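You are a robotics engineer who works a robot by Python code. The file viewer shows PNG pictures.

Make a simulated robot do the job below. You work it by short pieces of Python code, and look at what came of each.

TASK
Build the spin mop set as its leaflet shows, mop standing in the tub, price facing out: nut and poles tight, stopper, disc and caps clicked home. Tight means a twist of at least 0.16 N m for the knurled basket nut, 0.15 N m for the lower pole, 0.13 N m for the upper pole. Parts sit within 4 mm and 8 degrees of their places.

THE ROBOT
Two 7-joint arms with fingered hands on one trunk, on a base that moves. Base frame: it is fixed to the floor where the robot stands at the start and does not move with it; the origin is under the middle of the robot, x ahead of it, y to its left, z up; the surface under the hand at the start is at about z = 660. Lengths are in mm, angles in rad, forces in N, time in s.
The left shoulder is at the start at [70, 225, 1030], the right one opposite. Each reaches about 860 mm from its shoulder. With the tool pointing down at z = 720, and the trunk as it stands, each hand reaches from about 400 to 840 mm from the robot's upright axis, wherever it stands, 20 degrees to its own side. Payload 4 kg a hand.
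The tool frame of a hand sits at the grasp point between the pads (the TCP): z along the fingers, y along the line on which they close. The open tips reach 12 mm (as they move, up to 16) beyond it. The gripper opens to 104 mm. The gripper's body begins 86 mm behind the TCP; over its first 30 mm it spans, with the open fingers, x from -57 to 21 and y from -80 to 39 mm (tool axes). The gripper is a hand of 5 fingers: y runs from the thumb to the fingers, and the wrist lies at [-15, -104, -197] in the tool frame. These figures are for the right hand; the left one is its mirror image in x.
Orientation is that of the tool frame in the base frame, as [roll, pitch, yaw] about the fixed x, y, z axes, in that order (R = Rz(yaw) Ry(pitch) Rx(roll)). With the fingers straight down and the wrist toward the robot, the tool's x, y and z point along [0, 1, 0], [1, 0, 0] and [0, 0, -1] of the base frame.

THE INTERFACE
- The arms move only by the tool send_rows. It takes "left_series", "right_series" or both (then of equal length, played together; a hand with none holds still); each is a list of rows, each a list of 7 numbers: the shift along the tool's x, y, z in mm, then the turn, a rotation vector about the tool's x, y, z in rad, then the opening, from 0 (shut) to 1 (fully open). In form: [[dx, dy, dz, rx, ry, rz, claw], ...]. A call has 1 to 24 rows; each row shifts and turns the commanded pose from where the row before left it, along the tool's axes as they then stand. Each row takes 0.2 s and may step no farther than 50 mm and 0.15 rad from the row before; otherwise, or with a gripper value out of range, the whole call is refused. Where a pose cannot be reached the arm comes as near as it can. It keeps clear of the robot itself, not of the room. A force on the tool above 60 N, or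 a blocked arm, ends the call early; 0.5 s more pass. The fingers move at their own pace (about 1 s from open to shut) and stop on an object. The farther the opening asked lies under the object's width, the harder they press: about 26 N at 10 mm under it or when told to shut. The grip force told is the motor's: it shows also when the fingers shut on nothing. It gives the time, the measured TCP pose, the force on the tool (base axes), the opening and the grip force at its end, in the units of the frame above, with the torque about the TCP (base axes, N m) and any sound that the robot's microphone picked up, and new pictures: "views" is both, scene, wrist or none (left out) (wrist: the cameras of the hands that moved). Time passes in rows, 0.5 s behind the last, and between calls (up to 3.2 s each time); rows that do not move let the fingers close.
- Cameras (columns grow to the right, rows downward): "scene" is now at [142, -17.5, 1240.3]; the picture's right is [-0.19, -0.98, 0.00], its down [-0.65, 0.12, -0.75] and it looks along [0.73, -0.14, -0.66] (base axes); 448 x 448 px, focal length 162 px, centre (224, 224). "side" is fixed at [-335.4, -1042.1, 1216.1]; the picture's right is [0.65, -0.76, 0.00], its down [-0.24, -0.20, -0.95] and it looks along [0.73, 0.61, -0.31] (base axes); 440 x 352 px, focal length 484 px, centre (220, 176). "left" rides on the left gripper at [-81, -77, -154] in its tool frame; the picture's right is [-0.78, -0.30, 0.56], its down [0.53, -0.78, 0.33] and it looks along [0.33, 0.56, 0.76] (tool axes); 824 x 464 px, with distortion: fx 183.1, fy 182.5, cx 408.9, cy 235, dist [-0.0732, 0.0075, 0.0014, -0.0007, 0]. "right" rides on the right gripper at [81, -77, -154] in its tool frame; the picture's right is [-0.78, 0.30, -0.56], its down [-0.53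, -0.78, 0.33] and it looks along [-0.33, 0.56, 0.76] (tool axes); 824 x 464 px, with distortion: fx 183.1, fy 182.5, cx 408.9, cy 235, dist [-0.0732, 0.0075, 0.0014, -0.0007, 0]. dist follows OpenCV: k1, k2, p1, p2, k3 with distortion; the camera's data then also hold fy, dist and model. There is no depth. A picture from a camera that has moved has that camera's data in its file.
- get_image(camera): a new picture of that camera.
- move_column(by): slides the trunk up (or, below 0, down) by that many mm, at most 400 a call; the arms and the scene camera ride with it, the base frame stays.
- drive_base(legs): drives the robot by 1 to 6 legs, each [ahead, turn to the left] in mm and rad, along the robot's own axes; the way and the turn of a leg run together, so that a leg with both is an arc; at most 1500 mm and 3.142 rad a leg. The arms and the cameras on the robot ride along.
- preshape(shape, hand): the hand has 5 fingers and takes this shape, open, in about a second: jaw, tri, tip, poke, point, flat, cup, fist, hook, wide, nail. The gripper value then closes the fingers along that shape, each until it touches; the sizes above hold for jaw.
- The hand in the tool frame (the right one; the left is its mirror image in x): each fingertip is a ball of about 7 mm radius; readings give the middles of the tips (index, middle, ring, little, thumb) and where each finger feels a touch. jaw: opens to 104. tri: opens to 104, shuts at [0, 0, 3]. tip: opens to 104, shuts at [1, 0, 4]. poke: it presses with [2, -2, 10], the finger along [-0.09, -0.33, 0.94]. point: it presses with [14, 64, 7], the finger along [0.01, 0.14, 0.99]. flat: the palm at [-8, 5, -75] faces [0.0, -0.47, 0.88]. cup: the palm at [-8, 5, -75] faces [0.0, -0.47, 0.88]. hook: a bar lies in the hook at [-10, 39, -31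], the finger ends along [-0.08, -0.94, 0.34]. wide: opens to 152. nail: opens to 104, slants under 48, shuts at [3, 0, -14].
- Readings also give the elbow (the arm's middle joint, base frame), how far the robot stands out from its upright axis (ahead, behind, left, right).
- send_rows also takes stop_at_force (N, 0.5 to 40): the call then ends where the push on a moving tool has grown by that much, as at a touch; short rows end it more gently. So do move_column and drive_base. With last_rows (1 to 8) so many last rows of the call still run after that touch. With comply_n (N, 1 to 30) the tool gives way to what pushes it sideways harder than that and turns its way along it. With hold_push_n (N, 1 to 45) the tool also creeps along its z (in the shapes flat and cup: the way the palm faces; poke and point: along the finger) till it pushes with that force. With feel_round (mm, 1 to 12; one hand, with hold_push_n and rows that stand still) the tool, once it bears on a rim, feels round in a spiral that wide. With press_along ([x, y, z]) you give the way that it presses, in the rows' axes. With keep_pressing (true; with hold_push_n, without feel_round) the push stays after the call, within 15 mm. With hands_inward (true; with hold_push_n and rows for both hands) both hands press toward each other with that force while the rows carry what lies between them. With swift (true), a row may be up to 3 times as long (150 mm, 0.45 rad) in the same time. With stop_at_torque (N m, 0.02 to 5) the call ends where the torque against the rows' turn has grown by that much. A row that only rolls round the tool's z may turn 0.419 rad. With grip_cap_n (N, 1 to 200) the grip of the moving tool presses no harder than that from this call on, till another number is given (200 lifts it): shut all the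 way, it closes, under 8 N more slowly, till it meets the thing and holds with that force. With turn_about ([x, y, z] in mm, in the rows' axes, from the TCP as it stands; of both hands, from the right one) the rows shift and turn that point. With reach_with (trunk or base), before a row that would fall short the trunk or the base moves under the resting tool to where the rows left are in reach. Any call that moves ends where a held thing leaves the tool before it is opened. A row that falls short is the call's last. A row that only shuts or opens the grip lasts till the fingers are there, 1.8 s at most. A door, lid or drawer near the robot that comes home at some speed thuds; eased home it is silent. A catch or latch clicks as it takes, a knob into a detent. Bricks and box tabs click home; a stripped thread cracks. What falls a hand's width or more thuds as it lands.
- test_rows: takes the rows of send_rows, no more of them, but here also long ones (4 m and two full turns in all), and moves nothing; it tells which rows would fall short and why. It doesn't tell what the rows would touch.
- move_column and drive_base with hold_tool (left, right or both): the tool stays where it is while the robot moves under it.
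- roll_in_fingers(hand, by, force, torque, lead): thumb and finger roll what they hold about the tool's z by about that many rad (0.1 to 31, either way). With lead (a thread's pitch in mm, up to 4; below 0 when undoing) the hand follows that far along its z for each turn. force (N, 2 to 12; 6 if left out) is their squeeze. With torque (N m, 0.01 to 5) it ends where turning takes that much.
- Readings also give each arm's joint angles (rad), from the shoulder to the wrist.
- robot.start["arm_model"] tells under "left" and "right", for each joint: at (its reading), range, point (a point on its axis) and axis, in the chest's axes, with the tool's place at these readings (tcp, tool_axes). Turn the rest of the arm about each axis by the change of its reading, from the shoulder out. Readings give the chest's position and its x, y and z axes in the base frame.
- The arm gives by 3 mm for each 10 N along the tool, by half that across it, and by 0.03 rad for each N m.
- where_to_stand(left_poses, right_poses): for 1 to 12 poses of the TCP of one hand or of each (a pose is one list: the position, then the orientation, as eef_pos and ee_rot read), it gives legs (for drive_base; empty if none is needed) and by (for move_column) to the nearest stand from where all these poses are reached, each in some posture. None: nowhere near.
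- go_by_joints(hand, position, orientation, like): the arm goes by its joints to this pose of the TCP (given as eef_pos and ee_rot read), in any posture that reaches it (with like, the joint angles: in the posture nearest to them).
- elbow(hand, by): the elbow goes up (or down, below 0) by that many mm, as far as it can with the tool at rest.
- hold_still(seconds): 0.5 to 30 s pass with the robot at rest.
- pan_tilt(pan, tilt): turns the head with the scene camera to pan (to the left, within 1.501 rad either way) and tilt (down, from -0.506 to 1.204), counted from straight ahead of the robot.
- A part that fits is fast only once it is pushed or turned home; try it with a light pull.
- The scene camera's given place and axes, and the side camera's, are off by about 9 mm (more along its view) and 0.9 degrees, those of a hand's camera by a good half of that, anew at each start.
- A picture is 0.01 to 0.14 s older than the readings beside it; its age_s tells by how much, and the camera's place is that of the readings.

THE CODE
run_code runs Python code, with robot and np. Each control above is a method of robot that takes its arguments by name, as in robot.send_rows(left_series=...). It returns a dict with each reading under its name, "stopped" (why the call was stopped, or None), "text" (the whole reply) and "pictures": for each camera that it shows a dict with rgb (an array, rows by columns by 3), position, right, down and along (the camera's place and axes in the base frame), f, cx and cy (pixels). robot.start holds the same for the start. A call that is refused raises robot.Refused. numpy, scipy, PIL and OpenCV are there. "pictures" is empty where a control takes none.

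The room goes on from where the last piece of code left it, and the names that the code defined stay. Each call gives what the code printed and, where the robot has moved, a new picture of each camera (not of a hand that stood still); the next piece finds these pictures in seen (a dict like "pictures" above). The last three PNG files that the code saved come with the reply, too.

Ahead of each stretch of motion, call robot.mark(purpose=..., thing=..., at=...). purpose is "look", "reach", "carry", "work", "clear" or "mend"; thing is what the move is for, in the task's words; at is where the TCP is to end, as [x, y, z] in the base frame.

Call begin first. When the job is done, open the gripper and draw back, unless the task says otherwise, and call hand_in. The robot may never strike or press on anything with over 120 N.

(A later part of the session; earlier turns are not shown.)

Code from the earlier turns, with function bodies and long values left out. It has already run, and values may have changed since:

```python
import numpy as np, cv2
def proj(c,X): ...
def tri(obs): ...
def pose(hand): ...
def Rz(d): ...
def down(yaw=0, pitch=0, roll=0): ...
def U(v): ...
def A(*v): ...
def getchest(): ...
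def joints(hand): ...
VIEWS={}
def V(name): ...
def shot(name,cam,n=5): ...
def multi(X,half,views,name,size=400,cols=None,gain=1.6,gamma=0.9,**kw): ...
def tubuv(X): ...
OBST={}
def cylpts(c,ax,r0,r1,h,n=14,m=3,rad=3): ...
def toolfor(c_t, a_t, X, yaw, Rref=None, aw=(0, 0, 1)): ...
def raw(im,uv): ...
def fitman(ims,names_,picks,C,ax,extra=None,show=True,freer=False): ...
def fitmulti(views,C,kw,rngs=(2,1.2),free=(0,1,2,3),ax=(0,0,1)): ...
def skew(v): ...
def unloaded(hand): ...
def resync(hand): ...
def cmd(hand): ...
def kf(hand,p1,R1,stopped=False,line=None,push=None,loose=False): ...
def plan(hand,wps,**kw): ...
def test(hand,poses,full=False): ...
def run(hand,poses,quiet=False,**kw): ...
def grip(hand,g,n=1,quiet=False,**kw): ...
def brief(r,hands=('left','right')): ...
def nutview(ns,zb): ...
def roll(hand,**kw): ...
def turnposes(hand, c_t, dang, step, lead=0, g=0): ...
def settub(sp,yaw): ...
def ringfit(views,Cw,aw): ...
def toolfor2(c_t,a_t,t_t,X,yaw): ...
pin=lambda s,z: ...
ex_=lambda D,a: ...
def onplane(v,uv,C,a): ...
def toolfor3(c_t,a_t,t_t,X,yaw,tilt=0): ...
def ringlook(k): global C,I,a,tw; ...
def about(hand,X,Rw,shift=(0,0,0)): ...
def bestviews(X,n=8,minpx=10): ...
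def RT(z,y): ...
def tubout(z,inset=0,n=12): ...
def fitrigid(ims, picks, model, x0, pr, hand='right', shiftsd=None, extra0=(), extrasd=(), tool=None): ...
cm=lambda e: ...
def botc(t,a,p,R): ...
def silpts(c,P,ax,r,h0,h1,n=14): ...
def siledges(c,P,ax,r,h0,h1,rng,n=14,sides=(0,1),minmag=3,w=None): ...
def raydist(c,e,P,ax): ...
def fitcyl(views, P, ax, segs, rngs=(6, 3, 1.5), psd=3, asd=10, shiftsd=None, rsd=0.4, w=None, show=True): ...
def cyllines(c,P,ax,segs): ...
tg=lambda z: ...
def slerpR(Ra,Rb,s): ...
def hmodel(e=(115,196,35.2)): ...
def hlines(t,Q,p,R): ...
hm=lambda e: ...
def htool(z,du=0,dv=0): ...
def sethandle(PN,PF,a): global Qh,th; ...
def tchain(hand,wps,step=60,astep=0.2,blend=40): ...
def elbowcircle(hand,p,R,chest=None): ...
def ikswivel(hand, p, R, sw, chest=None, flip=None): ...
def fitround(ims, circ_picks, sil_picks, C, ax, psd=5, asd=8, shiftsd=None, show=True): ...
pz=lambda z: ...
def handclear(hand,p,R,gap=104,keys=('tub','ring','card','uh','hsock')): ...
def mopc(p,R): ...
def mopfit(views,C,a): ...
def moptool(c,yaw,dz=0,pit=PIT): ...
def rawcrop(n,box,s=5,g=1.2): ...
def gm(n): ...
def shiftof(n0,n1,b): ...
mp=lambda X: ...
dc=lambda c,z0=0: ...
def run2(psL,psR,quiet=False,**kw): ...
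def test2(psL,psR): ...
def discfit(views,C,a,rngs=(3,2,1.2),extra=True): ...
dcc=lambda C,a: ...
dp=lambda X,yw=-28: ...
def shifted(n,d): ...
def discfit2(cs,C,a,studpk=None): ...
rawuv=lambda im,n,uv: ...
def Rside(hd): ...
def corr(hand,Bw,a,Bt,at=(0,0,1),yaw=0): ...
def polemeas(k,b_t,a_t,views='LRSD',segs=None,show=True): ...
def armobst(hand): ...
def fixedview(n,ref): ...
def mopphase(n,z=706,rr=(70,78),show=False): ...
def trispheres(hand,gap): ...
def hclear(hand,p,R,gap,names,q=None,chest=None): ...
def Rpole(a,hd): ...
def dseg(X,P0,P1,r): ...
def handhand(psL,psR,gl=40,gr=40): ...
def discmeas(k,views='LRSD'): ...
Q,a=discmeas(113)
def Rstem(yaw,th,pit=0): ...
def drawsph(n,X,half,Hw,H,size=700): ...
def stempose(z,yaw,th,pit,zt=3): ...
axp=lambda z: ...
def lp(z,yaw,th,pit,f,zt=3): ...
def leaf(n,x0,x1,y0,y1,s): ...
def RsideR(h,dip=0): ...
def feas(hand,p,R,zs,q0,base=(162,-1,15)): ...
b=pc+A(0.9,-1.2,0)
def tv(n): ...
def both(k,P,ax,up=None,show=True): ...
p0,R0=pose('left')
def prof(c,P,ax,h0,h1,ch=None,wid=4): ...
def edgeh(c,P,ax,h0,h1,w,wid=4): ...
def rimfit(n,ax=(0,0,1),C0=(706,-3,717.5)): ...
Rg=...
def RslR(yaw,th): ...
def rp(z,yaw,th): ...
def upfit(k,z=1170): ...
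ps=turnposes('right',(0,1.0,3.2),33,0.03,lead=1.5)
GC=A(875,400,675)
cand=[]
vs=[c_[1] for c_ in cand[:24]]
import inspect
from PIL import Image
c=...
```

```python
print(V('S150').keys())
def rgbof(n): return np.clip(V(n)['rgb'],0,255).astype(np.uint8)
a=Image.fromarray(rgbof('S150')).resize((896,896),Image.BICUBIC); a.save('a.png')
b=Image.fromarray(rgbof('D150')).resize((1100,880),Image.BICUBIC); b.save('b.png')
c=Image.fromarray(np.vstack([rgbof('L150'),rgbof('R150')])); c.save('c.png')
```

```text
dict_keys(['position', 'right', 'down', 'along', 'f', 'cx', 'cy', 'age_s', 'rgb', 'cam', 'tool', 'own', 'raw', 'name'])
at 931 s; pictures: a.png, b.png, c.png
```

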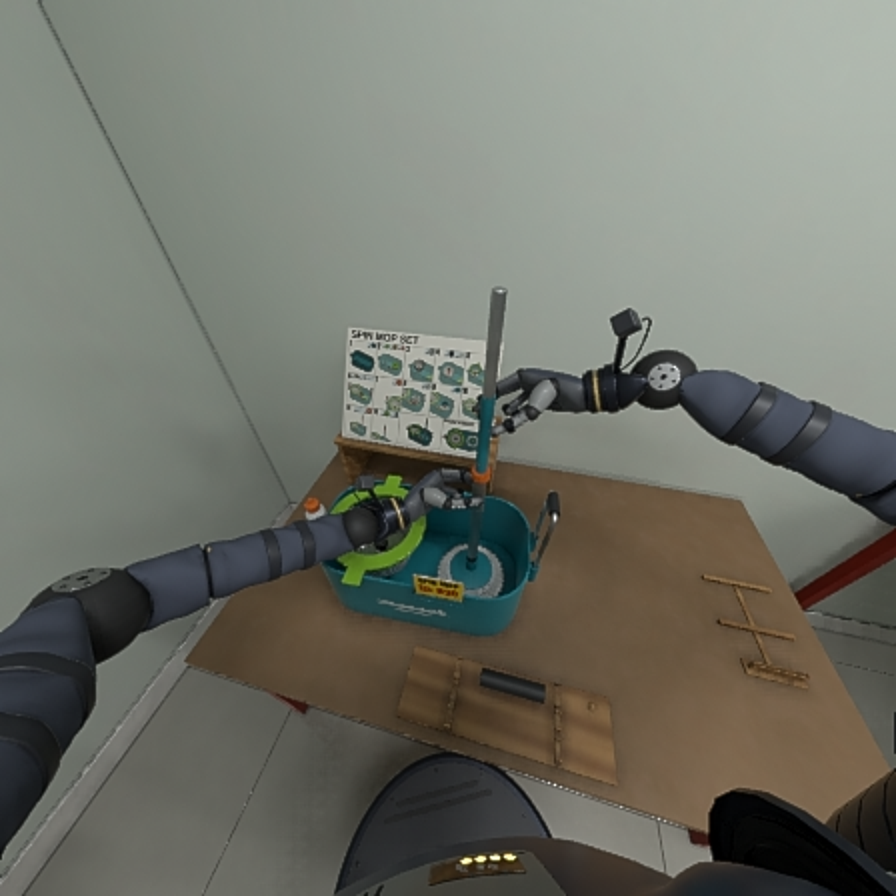

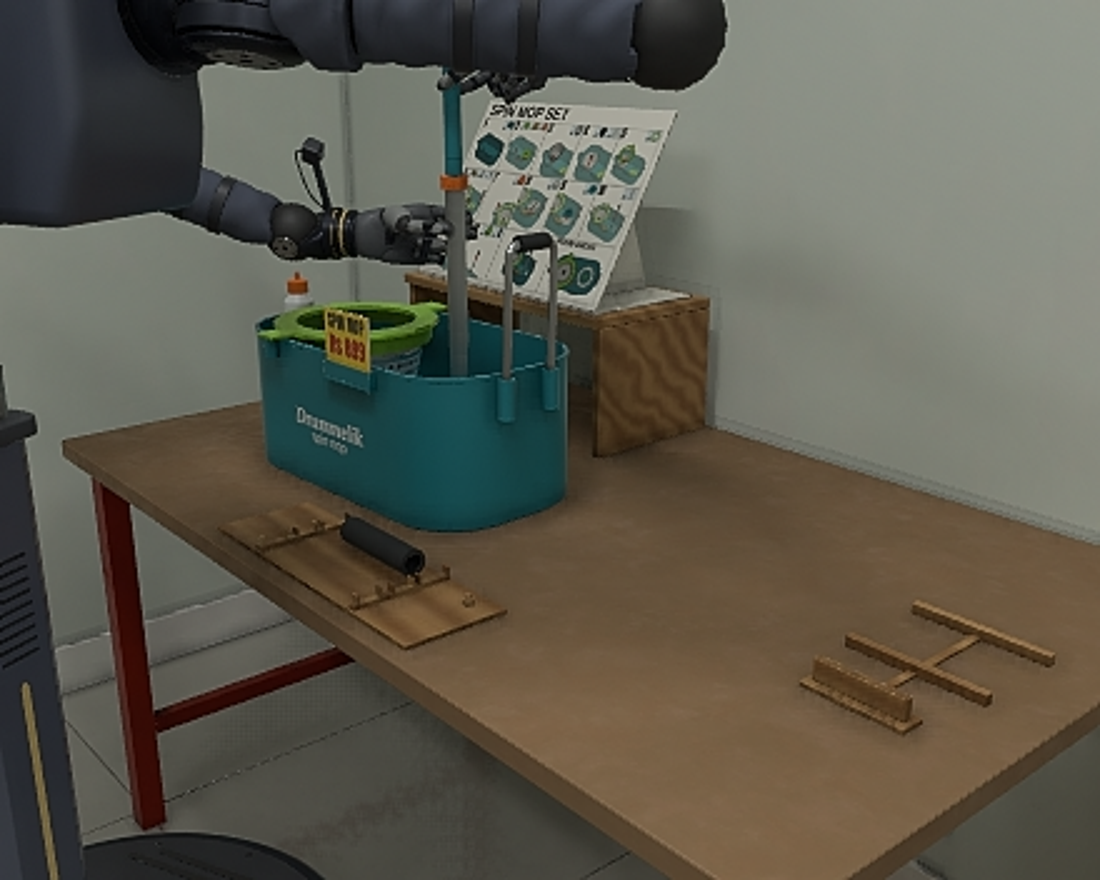

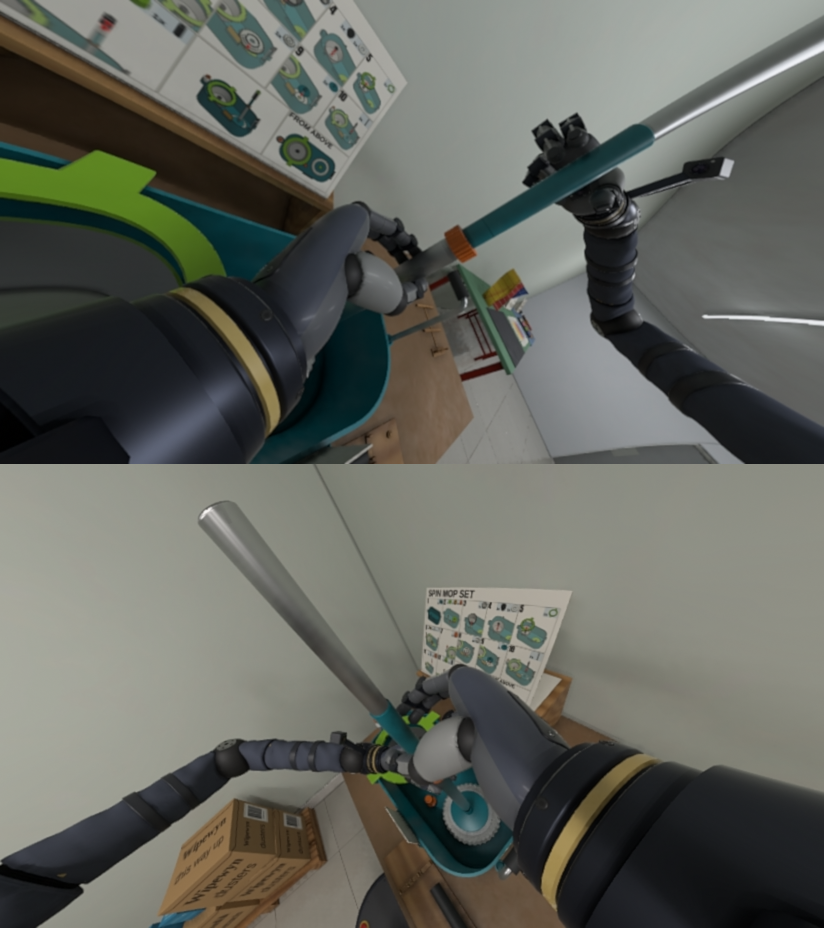

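```python
print(bestviews(A(1000,280,940),12))
print(bestviews(A(875,400,675),14))
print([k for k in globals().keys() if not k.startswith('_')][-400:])
```

```text
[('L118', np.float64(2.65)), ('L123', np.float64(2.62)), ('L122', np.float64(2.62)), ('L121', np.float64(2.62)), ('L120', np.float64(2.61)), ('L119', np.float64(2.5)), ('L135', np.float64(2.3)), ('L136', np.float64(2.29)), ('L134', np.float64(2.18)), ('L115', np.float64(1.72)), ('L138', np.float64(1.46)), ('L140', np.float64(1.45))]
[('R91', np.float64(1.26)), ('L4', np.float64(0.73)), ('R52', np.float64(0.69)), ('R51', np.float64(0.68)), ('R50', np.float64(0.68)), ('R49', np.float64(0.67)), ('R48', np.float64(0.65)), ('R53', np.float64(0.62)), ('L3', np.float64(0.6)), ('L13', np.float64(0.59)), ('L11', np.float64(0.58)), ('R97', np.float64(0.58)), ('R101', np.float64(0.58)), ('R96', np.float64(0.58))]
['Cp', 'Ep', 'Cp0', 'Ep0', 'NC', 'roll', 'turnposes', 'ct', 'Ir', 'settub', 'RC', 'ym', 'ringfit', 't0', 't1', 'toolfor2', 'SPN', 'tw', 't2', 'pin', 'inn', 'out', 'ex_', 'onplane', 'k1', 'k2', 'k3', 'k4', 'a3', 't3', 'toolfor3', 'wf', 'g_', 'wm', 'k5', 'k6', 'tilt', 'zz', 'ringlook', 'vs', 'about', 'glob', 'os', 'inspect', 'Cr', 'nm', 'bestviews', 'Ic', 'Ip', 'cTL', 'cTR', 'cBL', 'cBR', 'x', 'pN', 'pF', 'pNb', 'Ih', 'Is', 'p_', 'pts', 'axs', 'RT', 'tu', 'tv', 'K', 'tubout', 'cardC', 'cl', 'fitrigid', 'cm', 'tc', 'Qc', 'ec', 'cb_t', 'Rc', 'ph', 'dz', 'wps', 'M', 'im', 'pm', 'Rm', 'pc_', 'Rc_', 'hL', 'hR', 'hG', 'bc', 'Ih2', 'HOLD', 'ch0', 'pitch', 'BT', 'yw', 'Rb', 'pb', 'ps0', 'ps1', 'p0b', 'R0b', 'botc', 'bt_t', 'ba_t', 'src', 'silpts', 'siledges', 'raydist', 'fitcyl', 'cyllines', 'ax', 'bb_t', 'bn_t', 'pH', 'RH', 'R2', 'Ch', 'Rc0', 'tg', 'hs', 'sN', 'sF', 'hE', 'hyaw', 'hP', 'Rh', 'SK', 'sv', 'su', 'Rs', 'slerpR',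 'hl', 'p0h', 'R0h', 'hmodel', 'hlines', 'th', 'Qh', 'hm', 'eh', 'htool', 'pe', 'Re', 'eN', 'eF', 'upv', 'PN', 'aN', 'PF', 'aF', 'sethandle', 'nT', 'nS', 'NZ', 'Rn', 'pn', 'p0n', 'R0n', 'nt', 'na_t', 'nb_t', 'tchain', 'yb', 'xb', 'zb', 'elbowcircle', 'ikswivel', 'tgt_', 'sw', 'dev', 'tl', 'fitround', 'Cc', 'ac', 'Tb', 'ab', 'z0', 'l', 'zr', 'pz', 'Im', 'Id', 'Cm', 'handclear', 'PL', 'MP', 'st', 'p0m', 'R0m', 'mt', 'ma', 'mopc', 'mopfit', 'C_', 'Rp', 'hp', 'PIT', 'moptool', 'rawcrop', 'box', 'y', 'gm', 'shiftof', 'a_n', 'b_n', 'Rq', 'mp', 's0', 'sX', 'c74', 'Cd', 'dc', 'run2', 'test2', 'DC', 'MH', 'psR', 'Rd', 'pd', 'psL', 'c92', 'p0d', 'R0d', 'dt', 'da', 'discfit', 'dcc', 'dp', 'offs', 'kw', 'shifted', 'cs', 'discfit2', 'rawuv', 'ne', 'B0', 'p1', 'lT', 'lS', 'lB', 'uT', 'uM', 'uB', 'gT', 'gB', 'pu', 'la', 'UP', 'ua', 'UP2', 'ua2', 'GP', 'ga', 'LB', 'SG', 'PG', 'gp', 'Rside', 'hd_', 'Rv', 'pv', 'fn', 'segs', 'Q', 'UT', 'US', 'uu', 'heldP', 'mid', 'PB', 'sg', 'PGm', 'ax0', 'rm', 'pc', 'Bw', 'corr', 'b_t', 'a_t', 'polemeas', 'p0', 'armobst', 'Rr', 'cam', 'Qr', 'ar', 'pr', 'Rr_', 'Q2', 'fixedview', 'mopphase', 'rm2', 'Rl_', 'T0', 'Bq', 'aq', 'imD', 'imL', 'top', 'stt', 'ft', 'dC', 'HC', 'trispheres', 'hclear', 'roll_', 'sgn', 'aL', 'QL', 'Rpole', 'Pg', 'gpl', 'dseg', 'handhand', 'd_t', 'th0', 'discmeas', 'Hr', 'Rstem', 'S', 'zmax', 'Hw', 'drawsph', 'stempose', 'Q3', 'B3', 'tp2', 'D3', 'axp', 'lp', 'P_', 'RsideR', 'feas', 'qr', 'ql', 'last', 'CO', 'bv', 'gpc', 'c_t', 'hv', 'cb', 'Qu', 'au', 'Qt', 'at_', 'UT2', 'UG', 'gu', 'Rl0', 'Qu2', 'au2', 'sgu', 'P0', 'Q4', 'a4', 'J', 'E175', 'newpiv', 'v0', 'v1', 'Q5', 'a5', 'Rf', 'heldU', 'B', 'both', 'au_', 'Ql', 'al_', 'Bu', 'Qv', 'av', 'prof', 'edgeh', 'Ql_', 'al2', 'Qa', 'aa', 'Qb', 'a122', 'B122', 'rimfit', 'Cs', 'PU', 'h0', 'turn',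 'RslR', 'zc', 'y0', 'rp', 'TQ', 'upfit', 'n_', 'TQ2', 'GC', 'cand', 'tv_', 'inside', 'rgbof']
at 931 s; pictures: none, as the robot has not moved
```

```python
ims=multi(A(985,300,925),75,['L118','L135','L121','L138'],'a.png',size=500,cols=2,gain=1.2)
ims=multi(A(880,398,675),45,['L92','L93','L8','L16','L3','L4','L13','L11'],'b.png',size=330,cols=4,gain=1.5,pts=[A(880,398,675)])
```

```text
at 931 s; pictures: a.png, b.png
```

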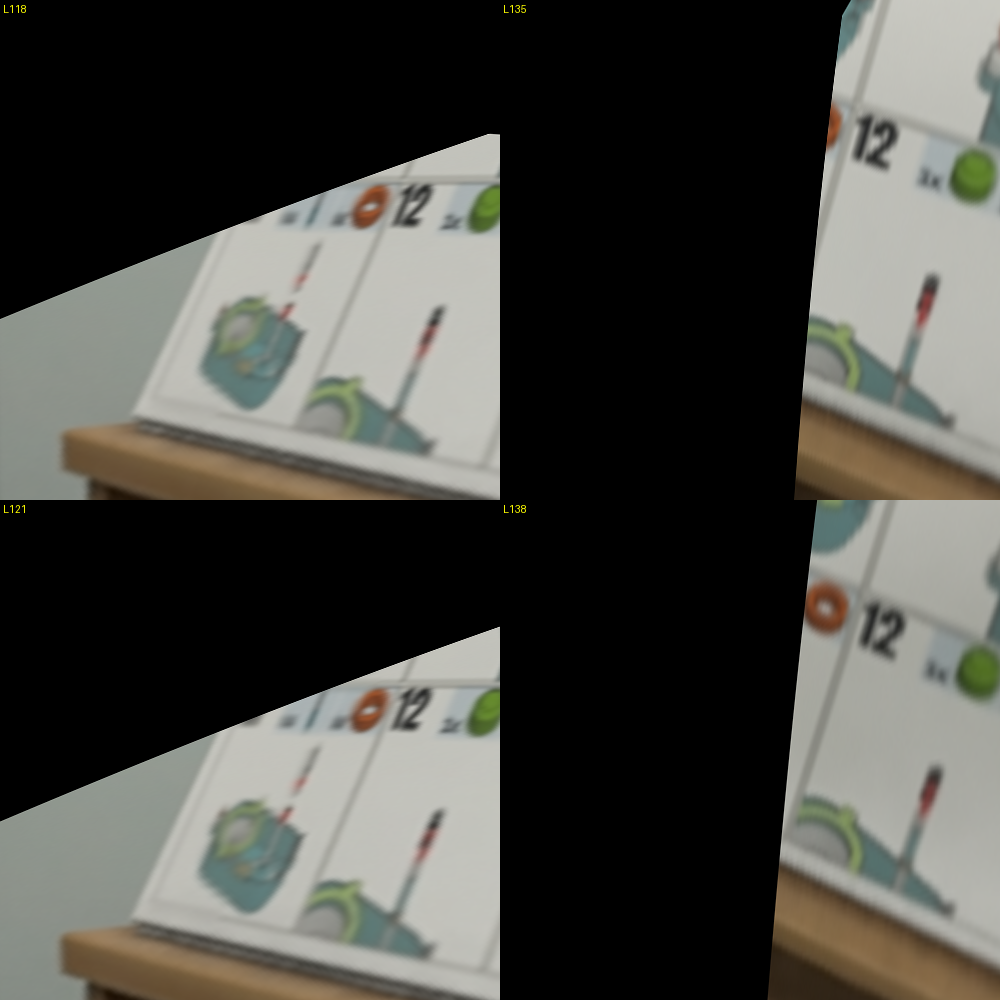

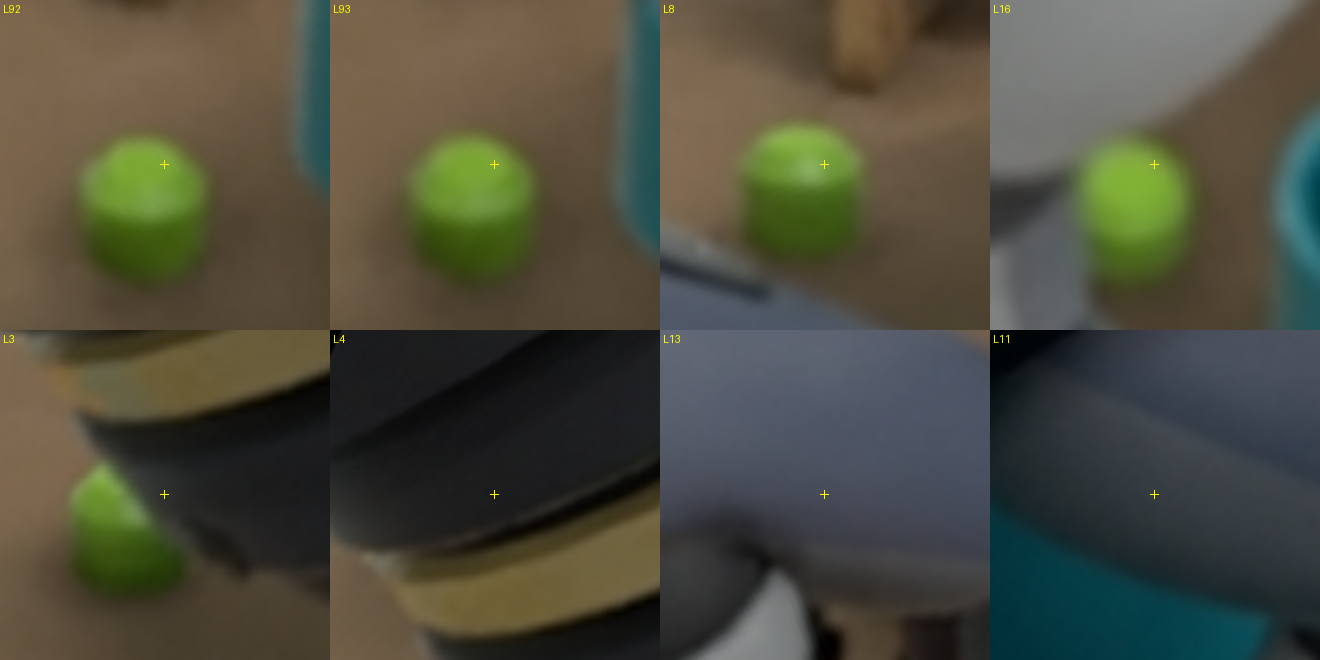

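```python
ims=multi(A(985,255,925),65,['L135','L136','L134','L138'],'a.png',size=600,cols=2,gain=1.2)
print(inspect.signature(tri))
def vpx(n,X,half,size,u,v):
    # ray through pixel (u,v) of an over() crop
    c=V(n); d=U(X-np.array(c['position'])); r=U(np.cross(d,A(0,0,1))); dn=np.cross(d,r)
    P=X+r*(u-size/2)/size*2*half+dn*(v-size/2)/size*2*half
    return np.array(c['position']),U(P-np.array(c['position']))
X=A(880,398,675)
rays=[vpx('L92',X,45,330,144,211),vpx('L93',X,45,330,473-330,210),vpx('L8',X,45,330,801-660,193),vpx('L16',X,45,330,1133-990,210),vpx('L3',X,45,330,130,529-330)]
M_=np.zeros((3,3));b_=np.zeros(3)
for o,d in rays:
    P=np.eye(3)-np.outer(d,d); M_+=P; b_+=P@o
    print(o.round(),d.round(2),(o+d*(674-o[2])/d[2]).round(1))
print(np.linalg.solve(M_,b_))
```

```text
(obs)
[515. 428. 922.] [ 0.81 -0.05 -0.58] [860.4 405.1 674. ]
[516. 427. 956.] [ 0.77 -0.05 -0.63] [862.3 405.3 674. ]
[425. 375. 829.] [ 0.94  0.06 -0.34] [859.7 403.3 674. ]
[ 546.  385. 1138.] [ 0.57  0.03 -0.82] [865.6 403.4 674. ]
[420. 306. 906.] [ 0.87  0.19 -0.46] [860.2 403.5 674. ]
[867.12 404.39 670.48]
at 931 s; pictures: a.png
```

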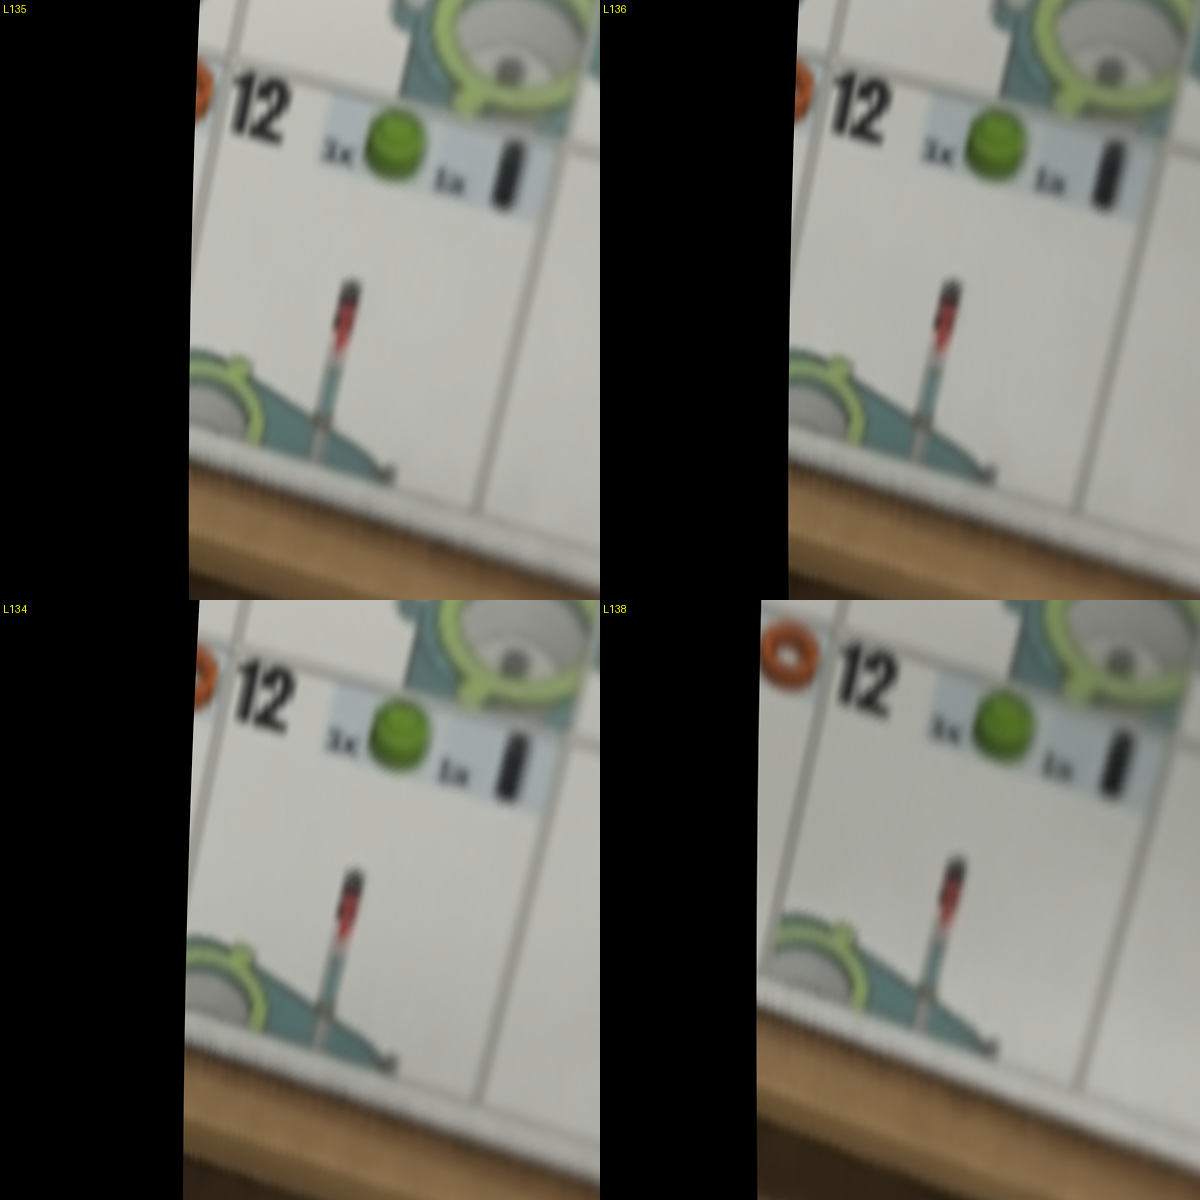

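```python
print(bestviews(A(985,150,925),12))
print(bestviews(A(985,50,925),12))
ims=multi(A(985,150,925),60,['L135','L138','L121','L140'],'a.png',size=600,cols=2,gain=1.2)
ims=multi(A(985,250,925),35,['L135','L118','L121','L123'],'b.png',size=500,cols=2,gain=1.4)
```

```text
[('R39', np.float64(2.15)), ('L117', np.float64(1.44)), ('L116', np.float64(1.43)), ('L111', np.float64(1.42)), ('L118', np.float64(1.39)), ('L122', np.float64(1.37)), ('L121', np.float64(1.37)), ('L123', np.float64(1.36)), ('L120', np.float64(1.36)), ('R40', np.float64(1.35)), ('L119', np.float64(1.35)), ('L2', np.float64(1.24))]
[('L2', np.float64(1.65)), ('L115', np.float64(1.13)), ('L11', np.float64(1.08)), ('L10', np.float64(0.96)), ('R29', np.float64(0.96)), ('R36', np.float64(0.88)), ('R76', np.float64(0.87)), ('R35', np.float64(0.87)), ('R38', np.float64(0.87)), ('R37', np.float64(0.87)), ('R77', np.float64(0.86)), ('R34', np.float64(0.86))]
at 931 s; pictures: a.png, b.png
```

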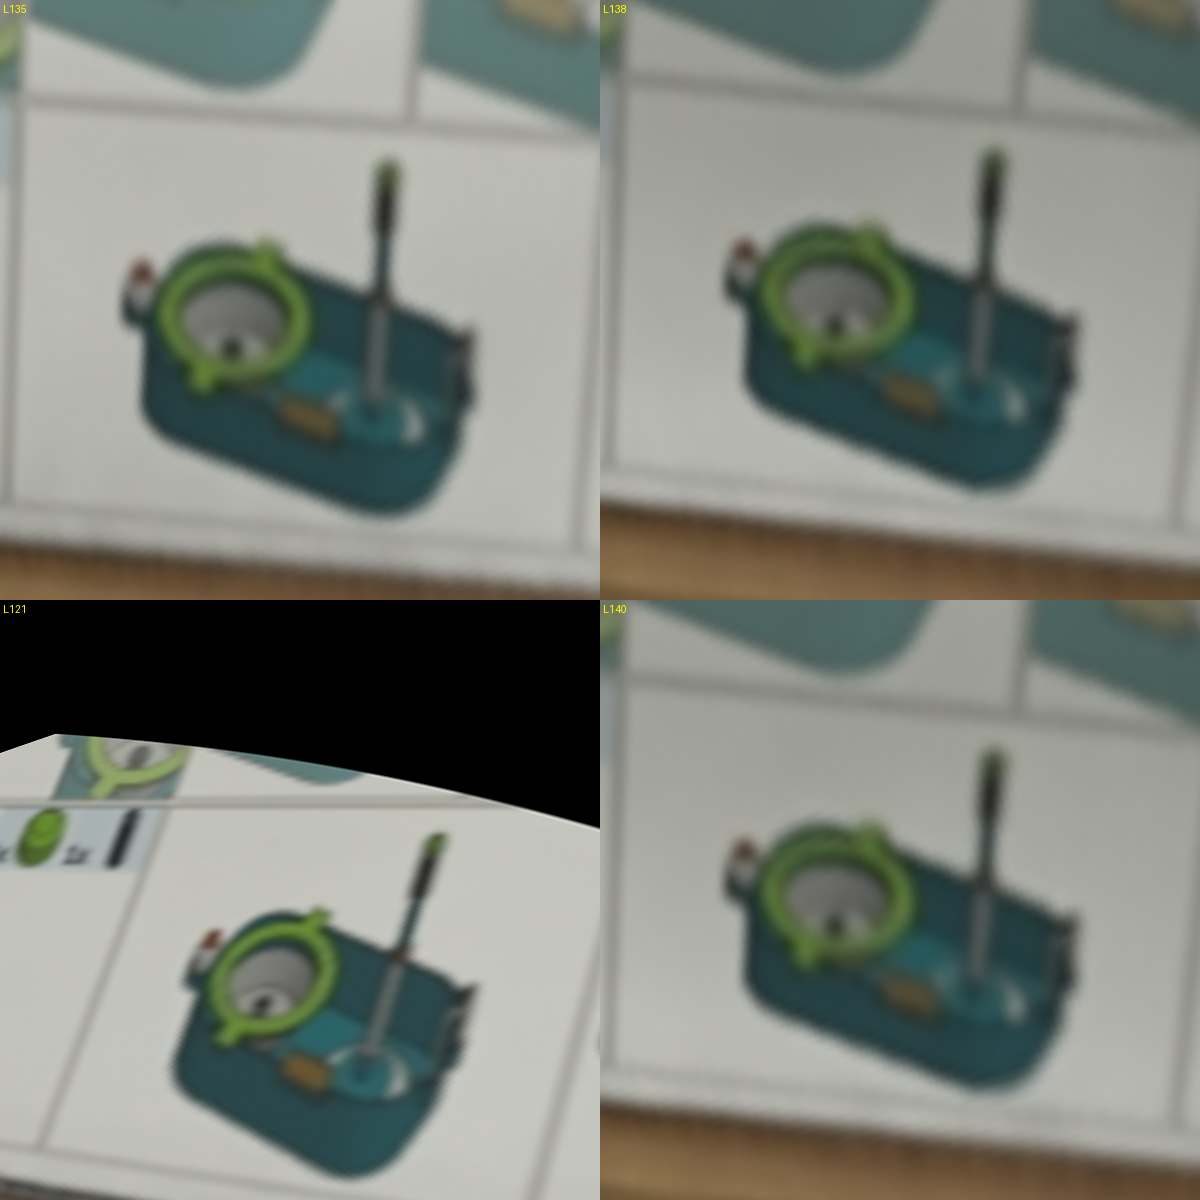

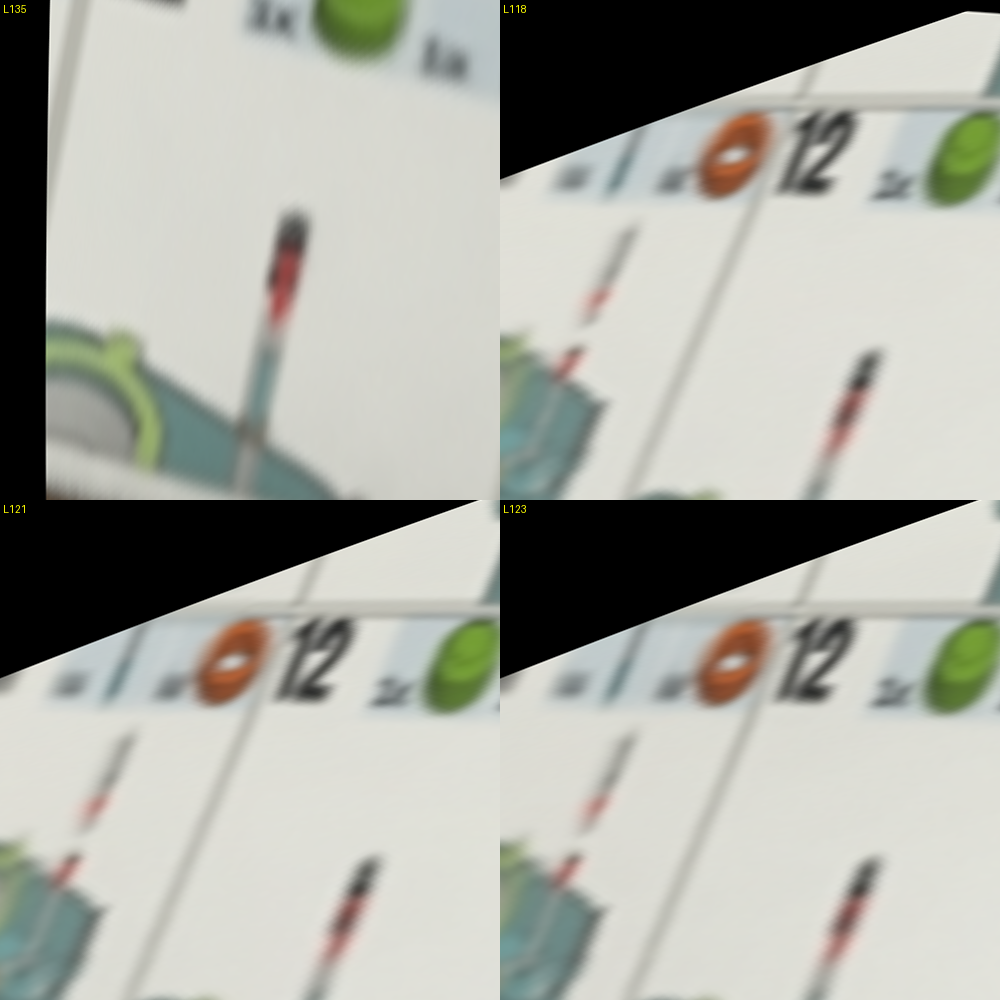

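```python
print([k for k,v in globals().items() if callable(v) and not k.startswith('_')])
am=robot.start['arm_model']['right']
print(am)
print(joints('right'),joints('left'))
GC0=A(490,-91,681.5); gd=U(A(-0.159,-0.987,0))
eR=GC0+62.5*gd; eL=GC0-62.5*gd
print(bestviews(eL,16)); print(bestviews(eR,16))
```

```text
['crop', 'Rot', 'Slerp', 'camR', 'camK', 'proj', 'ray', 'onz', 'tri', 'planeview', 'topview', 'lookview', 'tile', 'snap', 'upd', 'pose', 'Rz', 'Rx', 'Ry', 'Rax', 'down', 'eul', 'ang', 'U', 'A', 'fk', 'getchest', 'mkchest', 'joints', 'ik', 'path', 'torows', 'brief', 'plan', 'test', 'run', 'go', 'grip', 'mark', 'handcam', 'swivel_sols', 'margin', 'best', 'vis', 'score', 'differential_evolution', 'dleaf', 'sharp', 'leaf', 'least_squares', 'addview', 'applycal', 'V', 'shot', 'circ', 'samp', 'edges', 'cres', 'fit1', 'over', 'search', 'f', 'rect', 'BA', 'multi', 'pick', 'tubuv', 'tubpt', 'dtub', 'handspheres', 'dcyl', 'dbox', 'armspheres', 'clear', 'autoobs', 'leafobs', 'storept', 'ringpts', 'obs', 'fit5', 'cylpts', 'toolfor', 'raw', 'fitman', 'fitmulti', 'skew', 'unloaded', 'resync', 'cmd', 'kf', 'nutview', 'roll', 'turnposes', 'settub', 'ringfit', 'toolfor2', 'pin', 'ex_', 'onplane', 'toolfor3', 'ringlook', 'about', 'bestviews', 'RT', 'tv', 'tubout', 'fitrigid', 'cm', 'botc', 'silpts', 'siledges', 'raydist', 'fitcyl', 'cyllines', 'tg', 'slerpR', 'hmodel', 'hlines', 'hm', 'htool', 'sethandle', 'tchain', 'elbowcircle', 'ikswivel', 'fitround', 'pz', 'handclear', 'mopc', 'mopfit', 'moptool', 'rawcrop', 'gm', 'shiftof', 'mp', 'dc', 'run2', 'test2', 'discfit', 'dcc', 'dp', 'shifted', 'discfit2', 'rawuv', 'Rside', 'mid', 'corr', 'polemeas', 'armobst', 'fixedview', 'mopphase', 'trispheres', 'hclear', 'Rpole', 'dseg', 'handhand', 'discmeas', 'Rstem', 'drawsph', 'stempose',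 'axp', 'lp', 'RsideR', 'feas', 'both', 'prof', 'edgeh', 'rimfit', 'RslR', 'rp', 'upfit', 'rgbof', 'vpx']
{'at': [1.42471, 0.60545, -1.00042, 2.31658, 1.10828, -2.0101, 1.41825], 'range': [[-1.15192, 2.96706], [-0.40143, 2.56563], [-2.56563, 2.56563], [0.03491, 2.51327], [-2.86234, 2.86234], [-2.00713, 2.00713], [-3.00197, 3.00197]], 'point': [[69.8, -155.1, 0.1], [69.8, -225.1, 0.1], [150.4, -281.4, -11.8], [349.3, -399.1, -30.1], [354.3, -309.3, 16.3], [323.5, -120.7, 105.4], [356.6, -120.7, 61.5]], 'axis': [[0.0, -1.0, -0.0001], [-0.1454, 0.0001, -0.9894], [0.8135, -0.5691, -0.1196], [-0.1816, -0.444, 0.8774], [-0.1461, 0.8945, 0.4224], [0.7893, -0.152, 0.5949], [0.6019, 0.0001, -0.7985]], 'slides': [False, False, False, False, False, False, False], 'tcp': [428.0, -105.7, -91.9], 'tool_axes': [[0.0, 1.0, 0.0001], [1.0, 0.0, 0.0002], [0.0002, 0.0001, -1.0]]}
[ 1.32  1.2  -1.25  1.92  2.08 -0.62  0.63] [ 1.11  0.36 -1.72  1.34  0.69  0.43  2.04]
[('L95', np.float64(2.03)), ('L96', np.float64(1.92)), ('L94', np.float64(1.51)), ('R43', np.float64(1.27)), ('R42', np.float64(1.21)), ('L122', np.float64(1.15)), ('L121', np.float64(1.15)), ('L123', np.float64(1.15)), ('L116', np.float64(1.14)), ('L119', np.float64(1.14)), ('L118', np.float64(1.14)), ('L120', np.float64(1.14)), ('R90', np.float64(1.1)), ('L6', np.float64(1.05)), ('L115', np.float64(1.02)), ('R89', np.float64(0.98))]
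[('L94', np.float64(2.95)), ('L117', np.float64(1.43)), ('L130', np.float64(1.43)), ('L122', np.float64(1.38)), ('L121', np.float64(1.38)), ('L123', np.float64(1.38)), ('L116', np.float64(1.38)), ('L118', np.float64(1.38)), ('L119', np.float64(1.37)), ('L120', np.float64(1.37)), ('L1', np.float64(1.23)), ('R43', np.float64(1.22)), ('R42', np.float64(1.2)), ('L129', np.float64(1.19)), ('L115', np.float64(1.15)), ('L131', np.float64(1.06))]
at 931 s; pictures: none, as the robot has not moved
```

```python
import re
names=[n for n,_ in bestviews(eL,200,1)]
def facing(e,d):
    out=[]
    for n,s in bestviews(e,300,1):
        c=V(n); v=U(np.array(c['position'])-e)
        if v@d>0.45: out.append((n,float(s),round(float(v@d),2)))
    return out
fl=facing(eL,-gd); fr=facing(eR,gd); print(fl[:30]); print(fr[:30])
ims=multi(eL,35,[n for n,_,_ in fl[:12]],'a.png',size=300,cols=4,gain=3,gamma=0.7)
ims=multi(eR,35,[n for n,_,_ in fr[:11]]+['D150'],'b.png',size=300,cols=4,gain=3,gamma=0.7)
```

```text
[('L6', 1.05, 0.52), ('R44', 0.87, 0.5), ('R47', 0.87, 0.71), ('L7', 0.83, 0.85), ('R49', 0.76, 0.8), ('R52', 0.75, 0.8), ('R51', 0.74, 0.8), ('R50', 0.74, 0.8), ('R48', 0.73, 0.78), ('R53', 0.67, 0.74), ('L12', 0.65, 0.91), ('L0', 0.62, 0.46), ('L4', 0.59, 0.84), ('L15', 0.58, 0.76), ('L14', 0.52, 0.71), ('L3', 0.5, 0.77), ('L75', 0.47, 0.74), ('L76', 0.46, 0.74), ('L77', 0.46, 0.73), ('L68', 0.45, 0.72), ('L54', 0.45, 0.72), ('L70', 0.45, 0.72), ('L65', 0.45, 0.72), ('L72', 0.45, 0.72), ('L69', 0.45, 0.72), ('L64', 0.45, 0.72), ('L63', 0.45, 0.72), ('L71', 0.45, 0.72), ('L74', 0.45, 0.72), ('L62', 0.45, 0.72)]
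[('R43', 1.22, 0.66), ('R42', 1.2, 0.67), ('R27', 0.91, 0.49), ('R59', 0.63, 0.47), ('R60', 0.62, 0.47), ('D99', 0.37, 0.76), ('D93', 0.37, 0.76), ('D92', 0.37, 0.76), ('D89', 0.37, 0.76), ('D87', 0.37, 0.76), ('D86', 0.37, 0.76), ('D85', 0.37, 0.76), ('D84', 0.37, 0.76), ('D83', 0.37, 0.76), ('D82', 0.37, 0.76), ('D81', 0.37, 0.76), ('D80', 0.37, 0.76), ('D79', 0.37, 0.76), ('D78', 0.37, 0.76), ('D77', 0.37, 0.76), ('D76', 0.37, 0.76), ('D75', 0.37, 0.76), ('D74', 0.37, 0.76), ('D73', 0.37, 0.76), ('D72', 0.37, 0.76), ('D71', 0.37, 0.76), ('D70', 0.37, 0.76), ('D69', 0.37, 0.76), ('D68', 0.37, 0.76), ('D67', 0.37, 0.76)]
at 931 s; pictures: a.png, b.png
```

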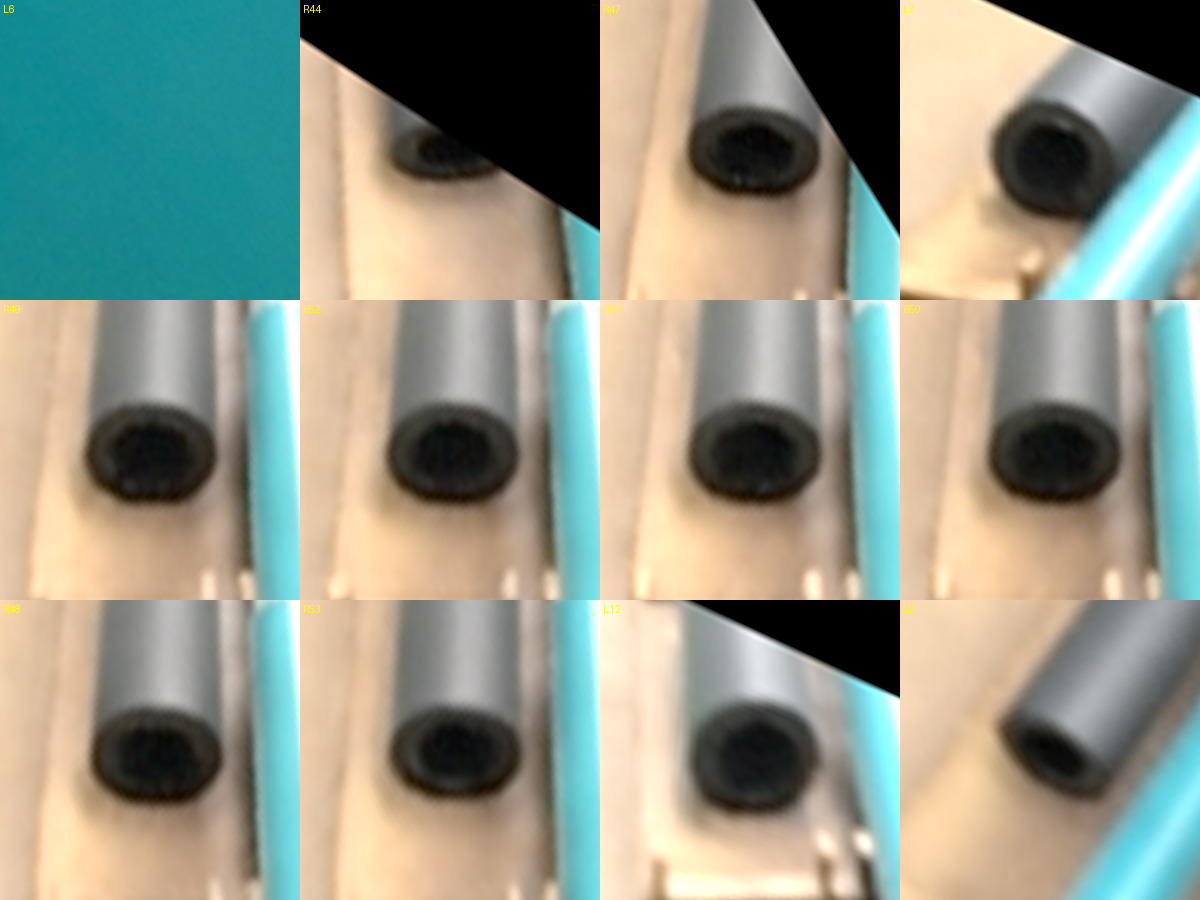

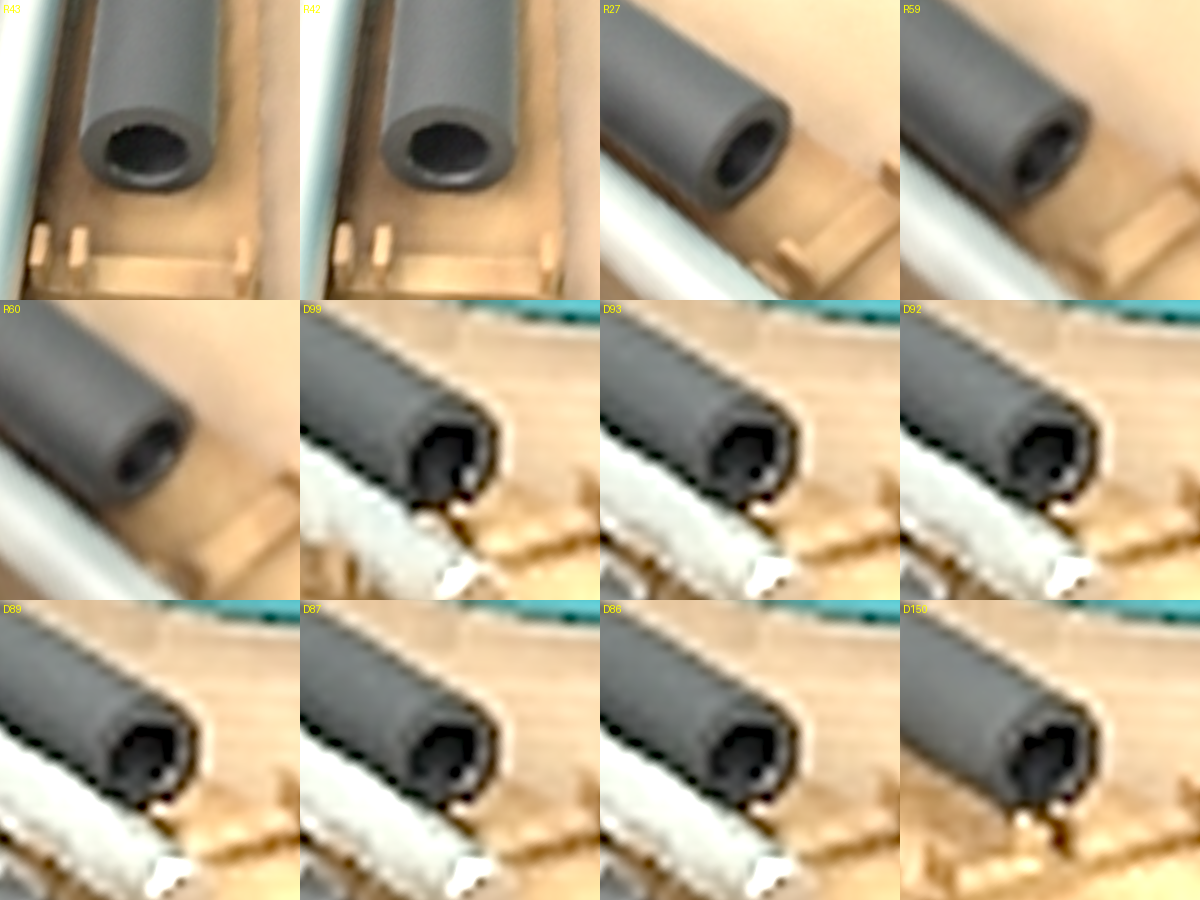

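```python
r=robot.get_image('scene'); print({k:v for k,v in r.items() if k not in ('pictures','text')}.keys()); print(r['text'][:1500])
print(getchest())
PGt=GC0+22*gd+A(0,0,4)
Rg=down(-9.2)
p0,R0=cmd('right')
ps=plan('right',[(p0-70*R0[:,2],R0,0.5),(A(560,-130,1090),slerpR(R0,Rg,0.4),0.5),(A(490,-113,860),Rg,0.5),(PGt,Rg,0.5)])
print(len(ps)); print(test('right',ps,full=True))
print(feas('right',PGt,Rg,(1150,1200,1250,1300,1350),joints('right')))
for h in (60,80,100,115):
    print('xup',h,feas('right',A(707,-4.6,1400),RsideR(h),(1250,1325,1400),joints('right')))
def RsideRd(h,dip=0): return RsideR(h,dip)@Rz(180)
for h in (10,30,50,70):
    for q0 in ([1.3,1.2,-1.2,1.9,0,-0.5,-0.5],[1.3,1.2,-1.2,1.9,1,-0.6,-2],[1.3,1.2,-1.2,1.9,1,-0.6,2.5]):
        print('xdown',h,feas('right',A(707,-4.6,1400),RsideRd(h),(1250,1325,1400),np.array(q0,float)))
```

```text
Traceback (most recent call last):
  File "code304", line 2, in <module>
    r=robot.get_image('scene'); print({k:v for k,v in r.items() if k not in ('pictures','text')}.keys()); print(r['text'][:1500])
TypeError: Robot.__getattr__.<locals>.call() takes 0 positional arguments but 1 was given
at 931 s; pictures: none, as the robot has not moved
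```

```python
print(getchest())
PGt=GC0+22*gd+A(0,0,4)
Rg=down(-9.2)
p0,R0=cmd('right')
ps=plan('right',[(p0-70*R0[:,2],R0,0.5),(A(560,-130,1090),slerpR(R0,Rg,0.4),0.5),(A(490,-113,860),Rg,0.5),(PGt,Rg,0.5)])
print(len(ps)); print(test('right',ps,full=True))
print(feas('right',PGt,Rg,(1150,1200,1250,1300,1350),joints('right')))
for h in (60,80,100,115):
    print('xup',h,feas('right',A(707,-4.6,1400),RsideR(h),(1250,1325,1400),joints('right')))
def RsideRd(h,dip=0): return RsideR(h,dip)@Rz(180)
for h in (10,30,50,70):
    for q0 in ([1.3,1.2,-1.2,1.9,0,-0.5,-0.5],[1.3,1.2,-1.2,1.9,1,-0.6,-2],[1.3,1.2,-1.2,1.9,1,-0.6,2.5]):
        print('xdown',h,feas('right',A(707,-4.6,1400),RsideRd(h),(1250,1325,1400),np.array(q0,float)))
```

```text
(array([ 161.3,   -0.6, 1249.6]), array([[ 0.97, -0.26,  0.  ],
       [ 0.26,  0.97, -0.  ],
       [-0.  ,  0.  ,  1.  ]]))
19
right hand would fall short: row 8, 9, 10, 11, 12, 13, 14, 15, 16, 17, 18 (row 8: joint 4 at its end (1 is at the shoulder); short by 27.0 mm and 0.07 rad; another posture of the arm reaches the last pose; with reach_with the robot looks for a place from which the rows are in reach)
right fingertips at the last pose, as now bent (base frame): [[512.0, -106.0, 682.0], [510.0, -124.0, 682.0], [475.0, -135.0, 743.0], [472.0, -146.0, 749.0], [462.0, -108.0, 683.0]]
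1150:0.21[0.7, 0.9, -1.9, 2.3, -0.1, -1.7, 2.1] 1200:0.37[0.6, 0.8, -1.8, 2.1, -0.2, -1.6, 2.1] 1250:0.52[0.5, 0.8, -1.8, 2.0, -0.2, -1.5, 2.2] 1300:0.64[0.4, 0.7, -1.7, 1.8, -0.3, -1.4, 2.2] 1350:0.76[0.3, 0.6, -1.7, 1.6, -0.3, -1.2, 2.2]
xup 60 1250:0.14[1.6, 1.0, -1.0, 2.4, 0.5, -1.3, 2.8] 1325:0.05[1.3, 1.0, -1.0, 2.5, 0.3, -1.3, 2.8] 1400:X2
xup 80 1250:0.27[1.6, 1.2, -1.1, 2.2, 0.8, -0.7, 2.6] 1325:0.18[1.3, 1.2, -1.0, 2.3, 0.5, -0.6, 2.7] 1400:0.16[0.7, 1.1, -0.6, 2.4, 0.3, -0.6, 2.6]
xup 100 1250:0.50[1.7, 1.2, -1.3, 2.0, 1.8, -0.4, 1.5] 1325:0.42[1.6, 1.3, -1.4, 2.1, 1.9, -0.2, 1.4] 1400:0.41[1.2, 1.3, -1.2, 2.1, 2.3, -0.1, 0.8]
xup 115 1250:0.41[1.5, 1.1, -1.1, 1.8, 2.5, -0.6, 0.9] 1325:0.30[1.3, 1.2, -1.0, 1.9, 2.6, -0.5, 0.6] 1400:0.17[1.1, 1.2, -1.0, 1.9, 2.7, -0.5, 0.3]
xdown 10 1250:0.22[1.8, 1.1, -1.1, 2.3, 0.9, -0.9, -0.5] 1325:0.10[1.5, 1.1, -1.2, 2.4, 0.6, -0.8, -0.4] 1400:0.05[1.3, 1.2, -1.2, 2.5, 0.2, -0.7, -0.2]
xdown 10 1250:0.22[1.5, 1.0, -0.8, 2.3, 0.9, -1.0, -0.6] 1325:0.10[1.2, 1.0, -0.8, 2.4, 0.6, -0.9, -0.6] 1400:0.05[0.9, 1.1, -0.8, 2.5, 0.3, -0.8, -0.5]
xdown 10 1250:X226 1325:X172 1400:X144
xdown 30 1250:0.37[2.0, 1.2, -1.4, 2.1, 1.7, -0.4, -1.3] 1325:0.27[1.9, 1.3, -1.6, 2.2, 1.5, -0.2, -1.2] 1400:0.22[1.5, 1.3, -1.5, 2.3, 0.7, -0.1, -0.7]
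xdown 30 1250:0.37[1.6, 1.2, -1.0, 2.1, 1.6, -0.5, -1.3] 1325:0.27[1.4, 1.3, -1.0, 2.2, 1.5, -0.3, -1.3] 1400:0.22[1.1, 1.3, -1.0, 2.3, 1.2, -0.2, -1.2]
xdown 30 1250:X115 1325:X87 1400:X58
xdown 50 1250:0.13[1.8, 1.2, -1.3, 1.9, 2.7, -0.6, -2.4] 1325:0.08[2.6, 1.1, -2.5, 2.0, 0.5, 0.6, -0.2] 1400:0.39[2.1, 1.2, -2.2, 2.0, 0.4, 0.5, -0.3]
xdown 50 1250:0.39[1.5, 1.1, -0.9, 1.9, 2.5, -0.7, -2.2] 1325:0.28[1.3, 1.2, -0.9, 2.0, 2.6, -0.6, -2.4] 1400:0.16[1.1, 1.2, -0.9, 2.0, 2.7, -0.6, -2.7]
xdown 50 1250:X127 1325:X99 1400:X70
xdown 70 1250:0.17[2.5, 0.9, -2.4, 1.6, 0.5, 1.2, -0.0] 1325:0.18[2.4, 1.0, -2.4, 1.7, 0.5, 1.1, -0.2] 1400:0.50[2.0, 1.1, -2.1, 1.7, 0.2, 1.1, -0.2]
xdown 70 1250:0.09[1.5, 1.0, -0.9, 1.6, 2.8, -1.1, -2.5] 1325:0.05[1.3, 1.0, -0.9, 1.7, 2.8, -1.1, -2.7] 1400:0.03[1.2, 1.1, -1.0, 1.7, 2.8, -1.1, -2.9]
xdown 70 1250:X133 1325:X106 1400:X77
at 931 s; pictures: scene, side
```

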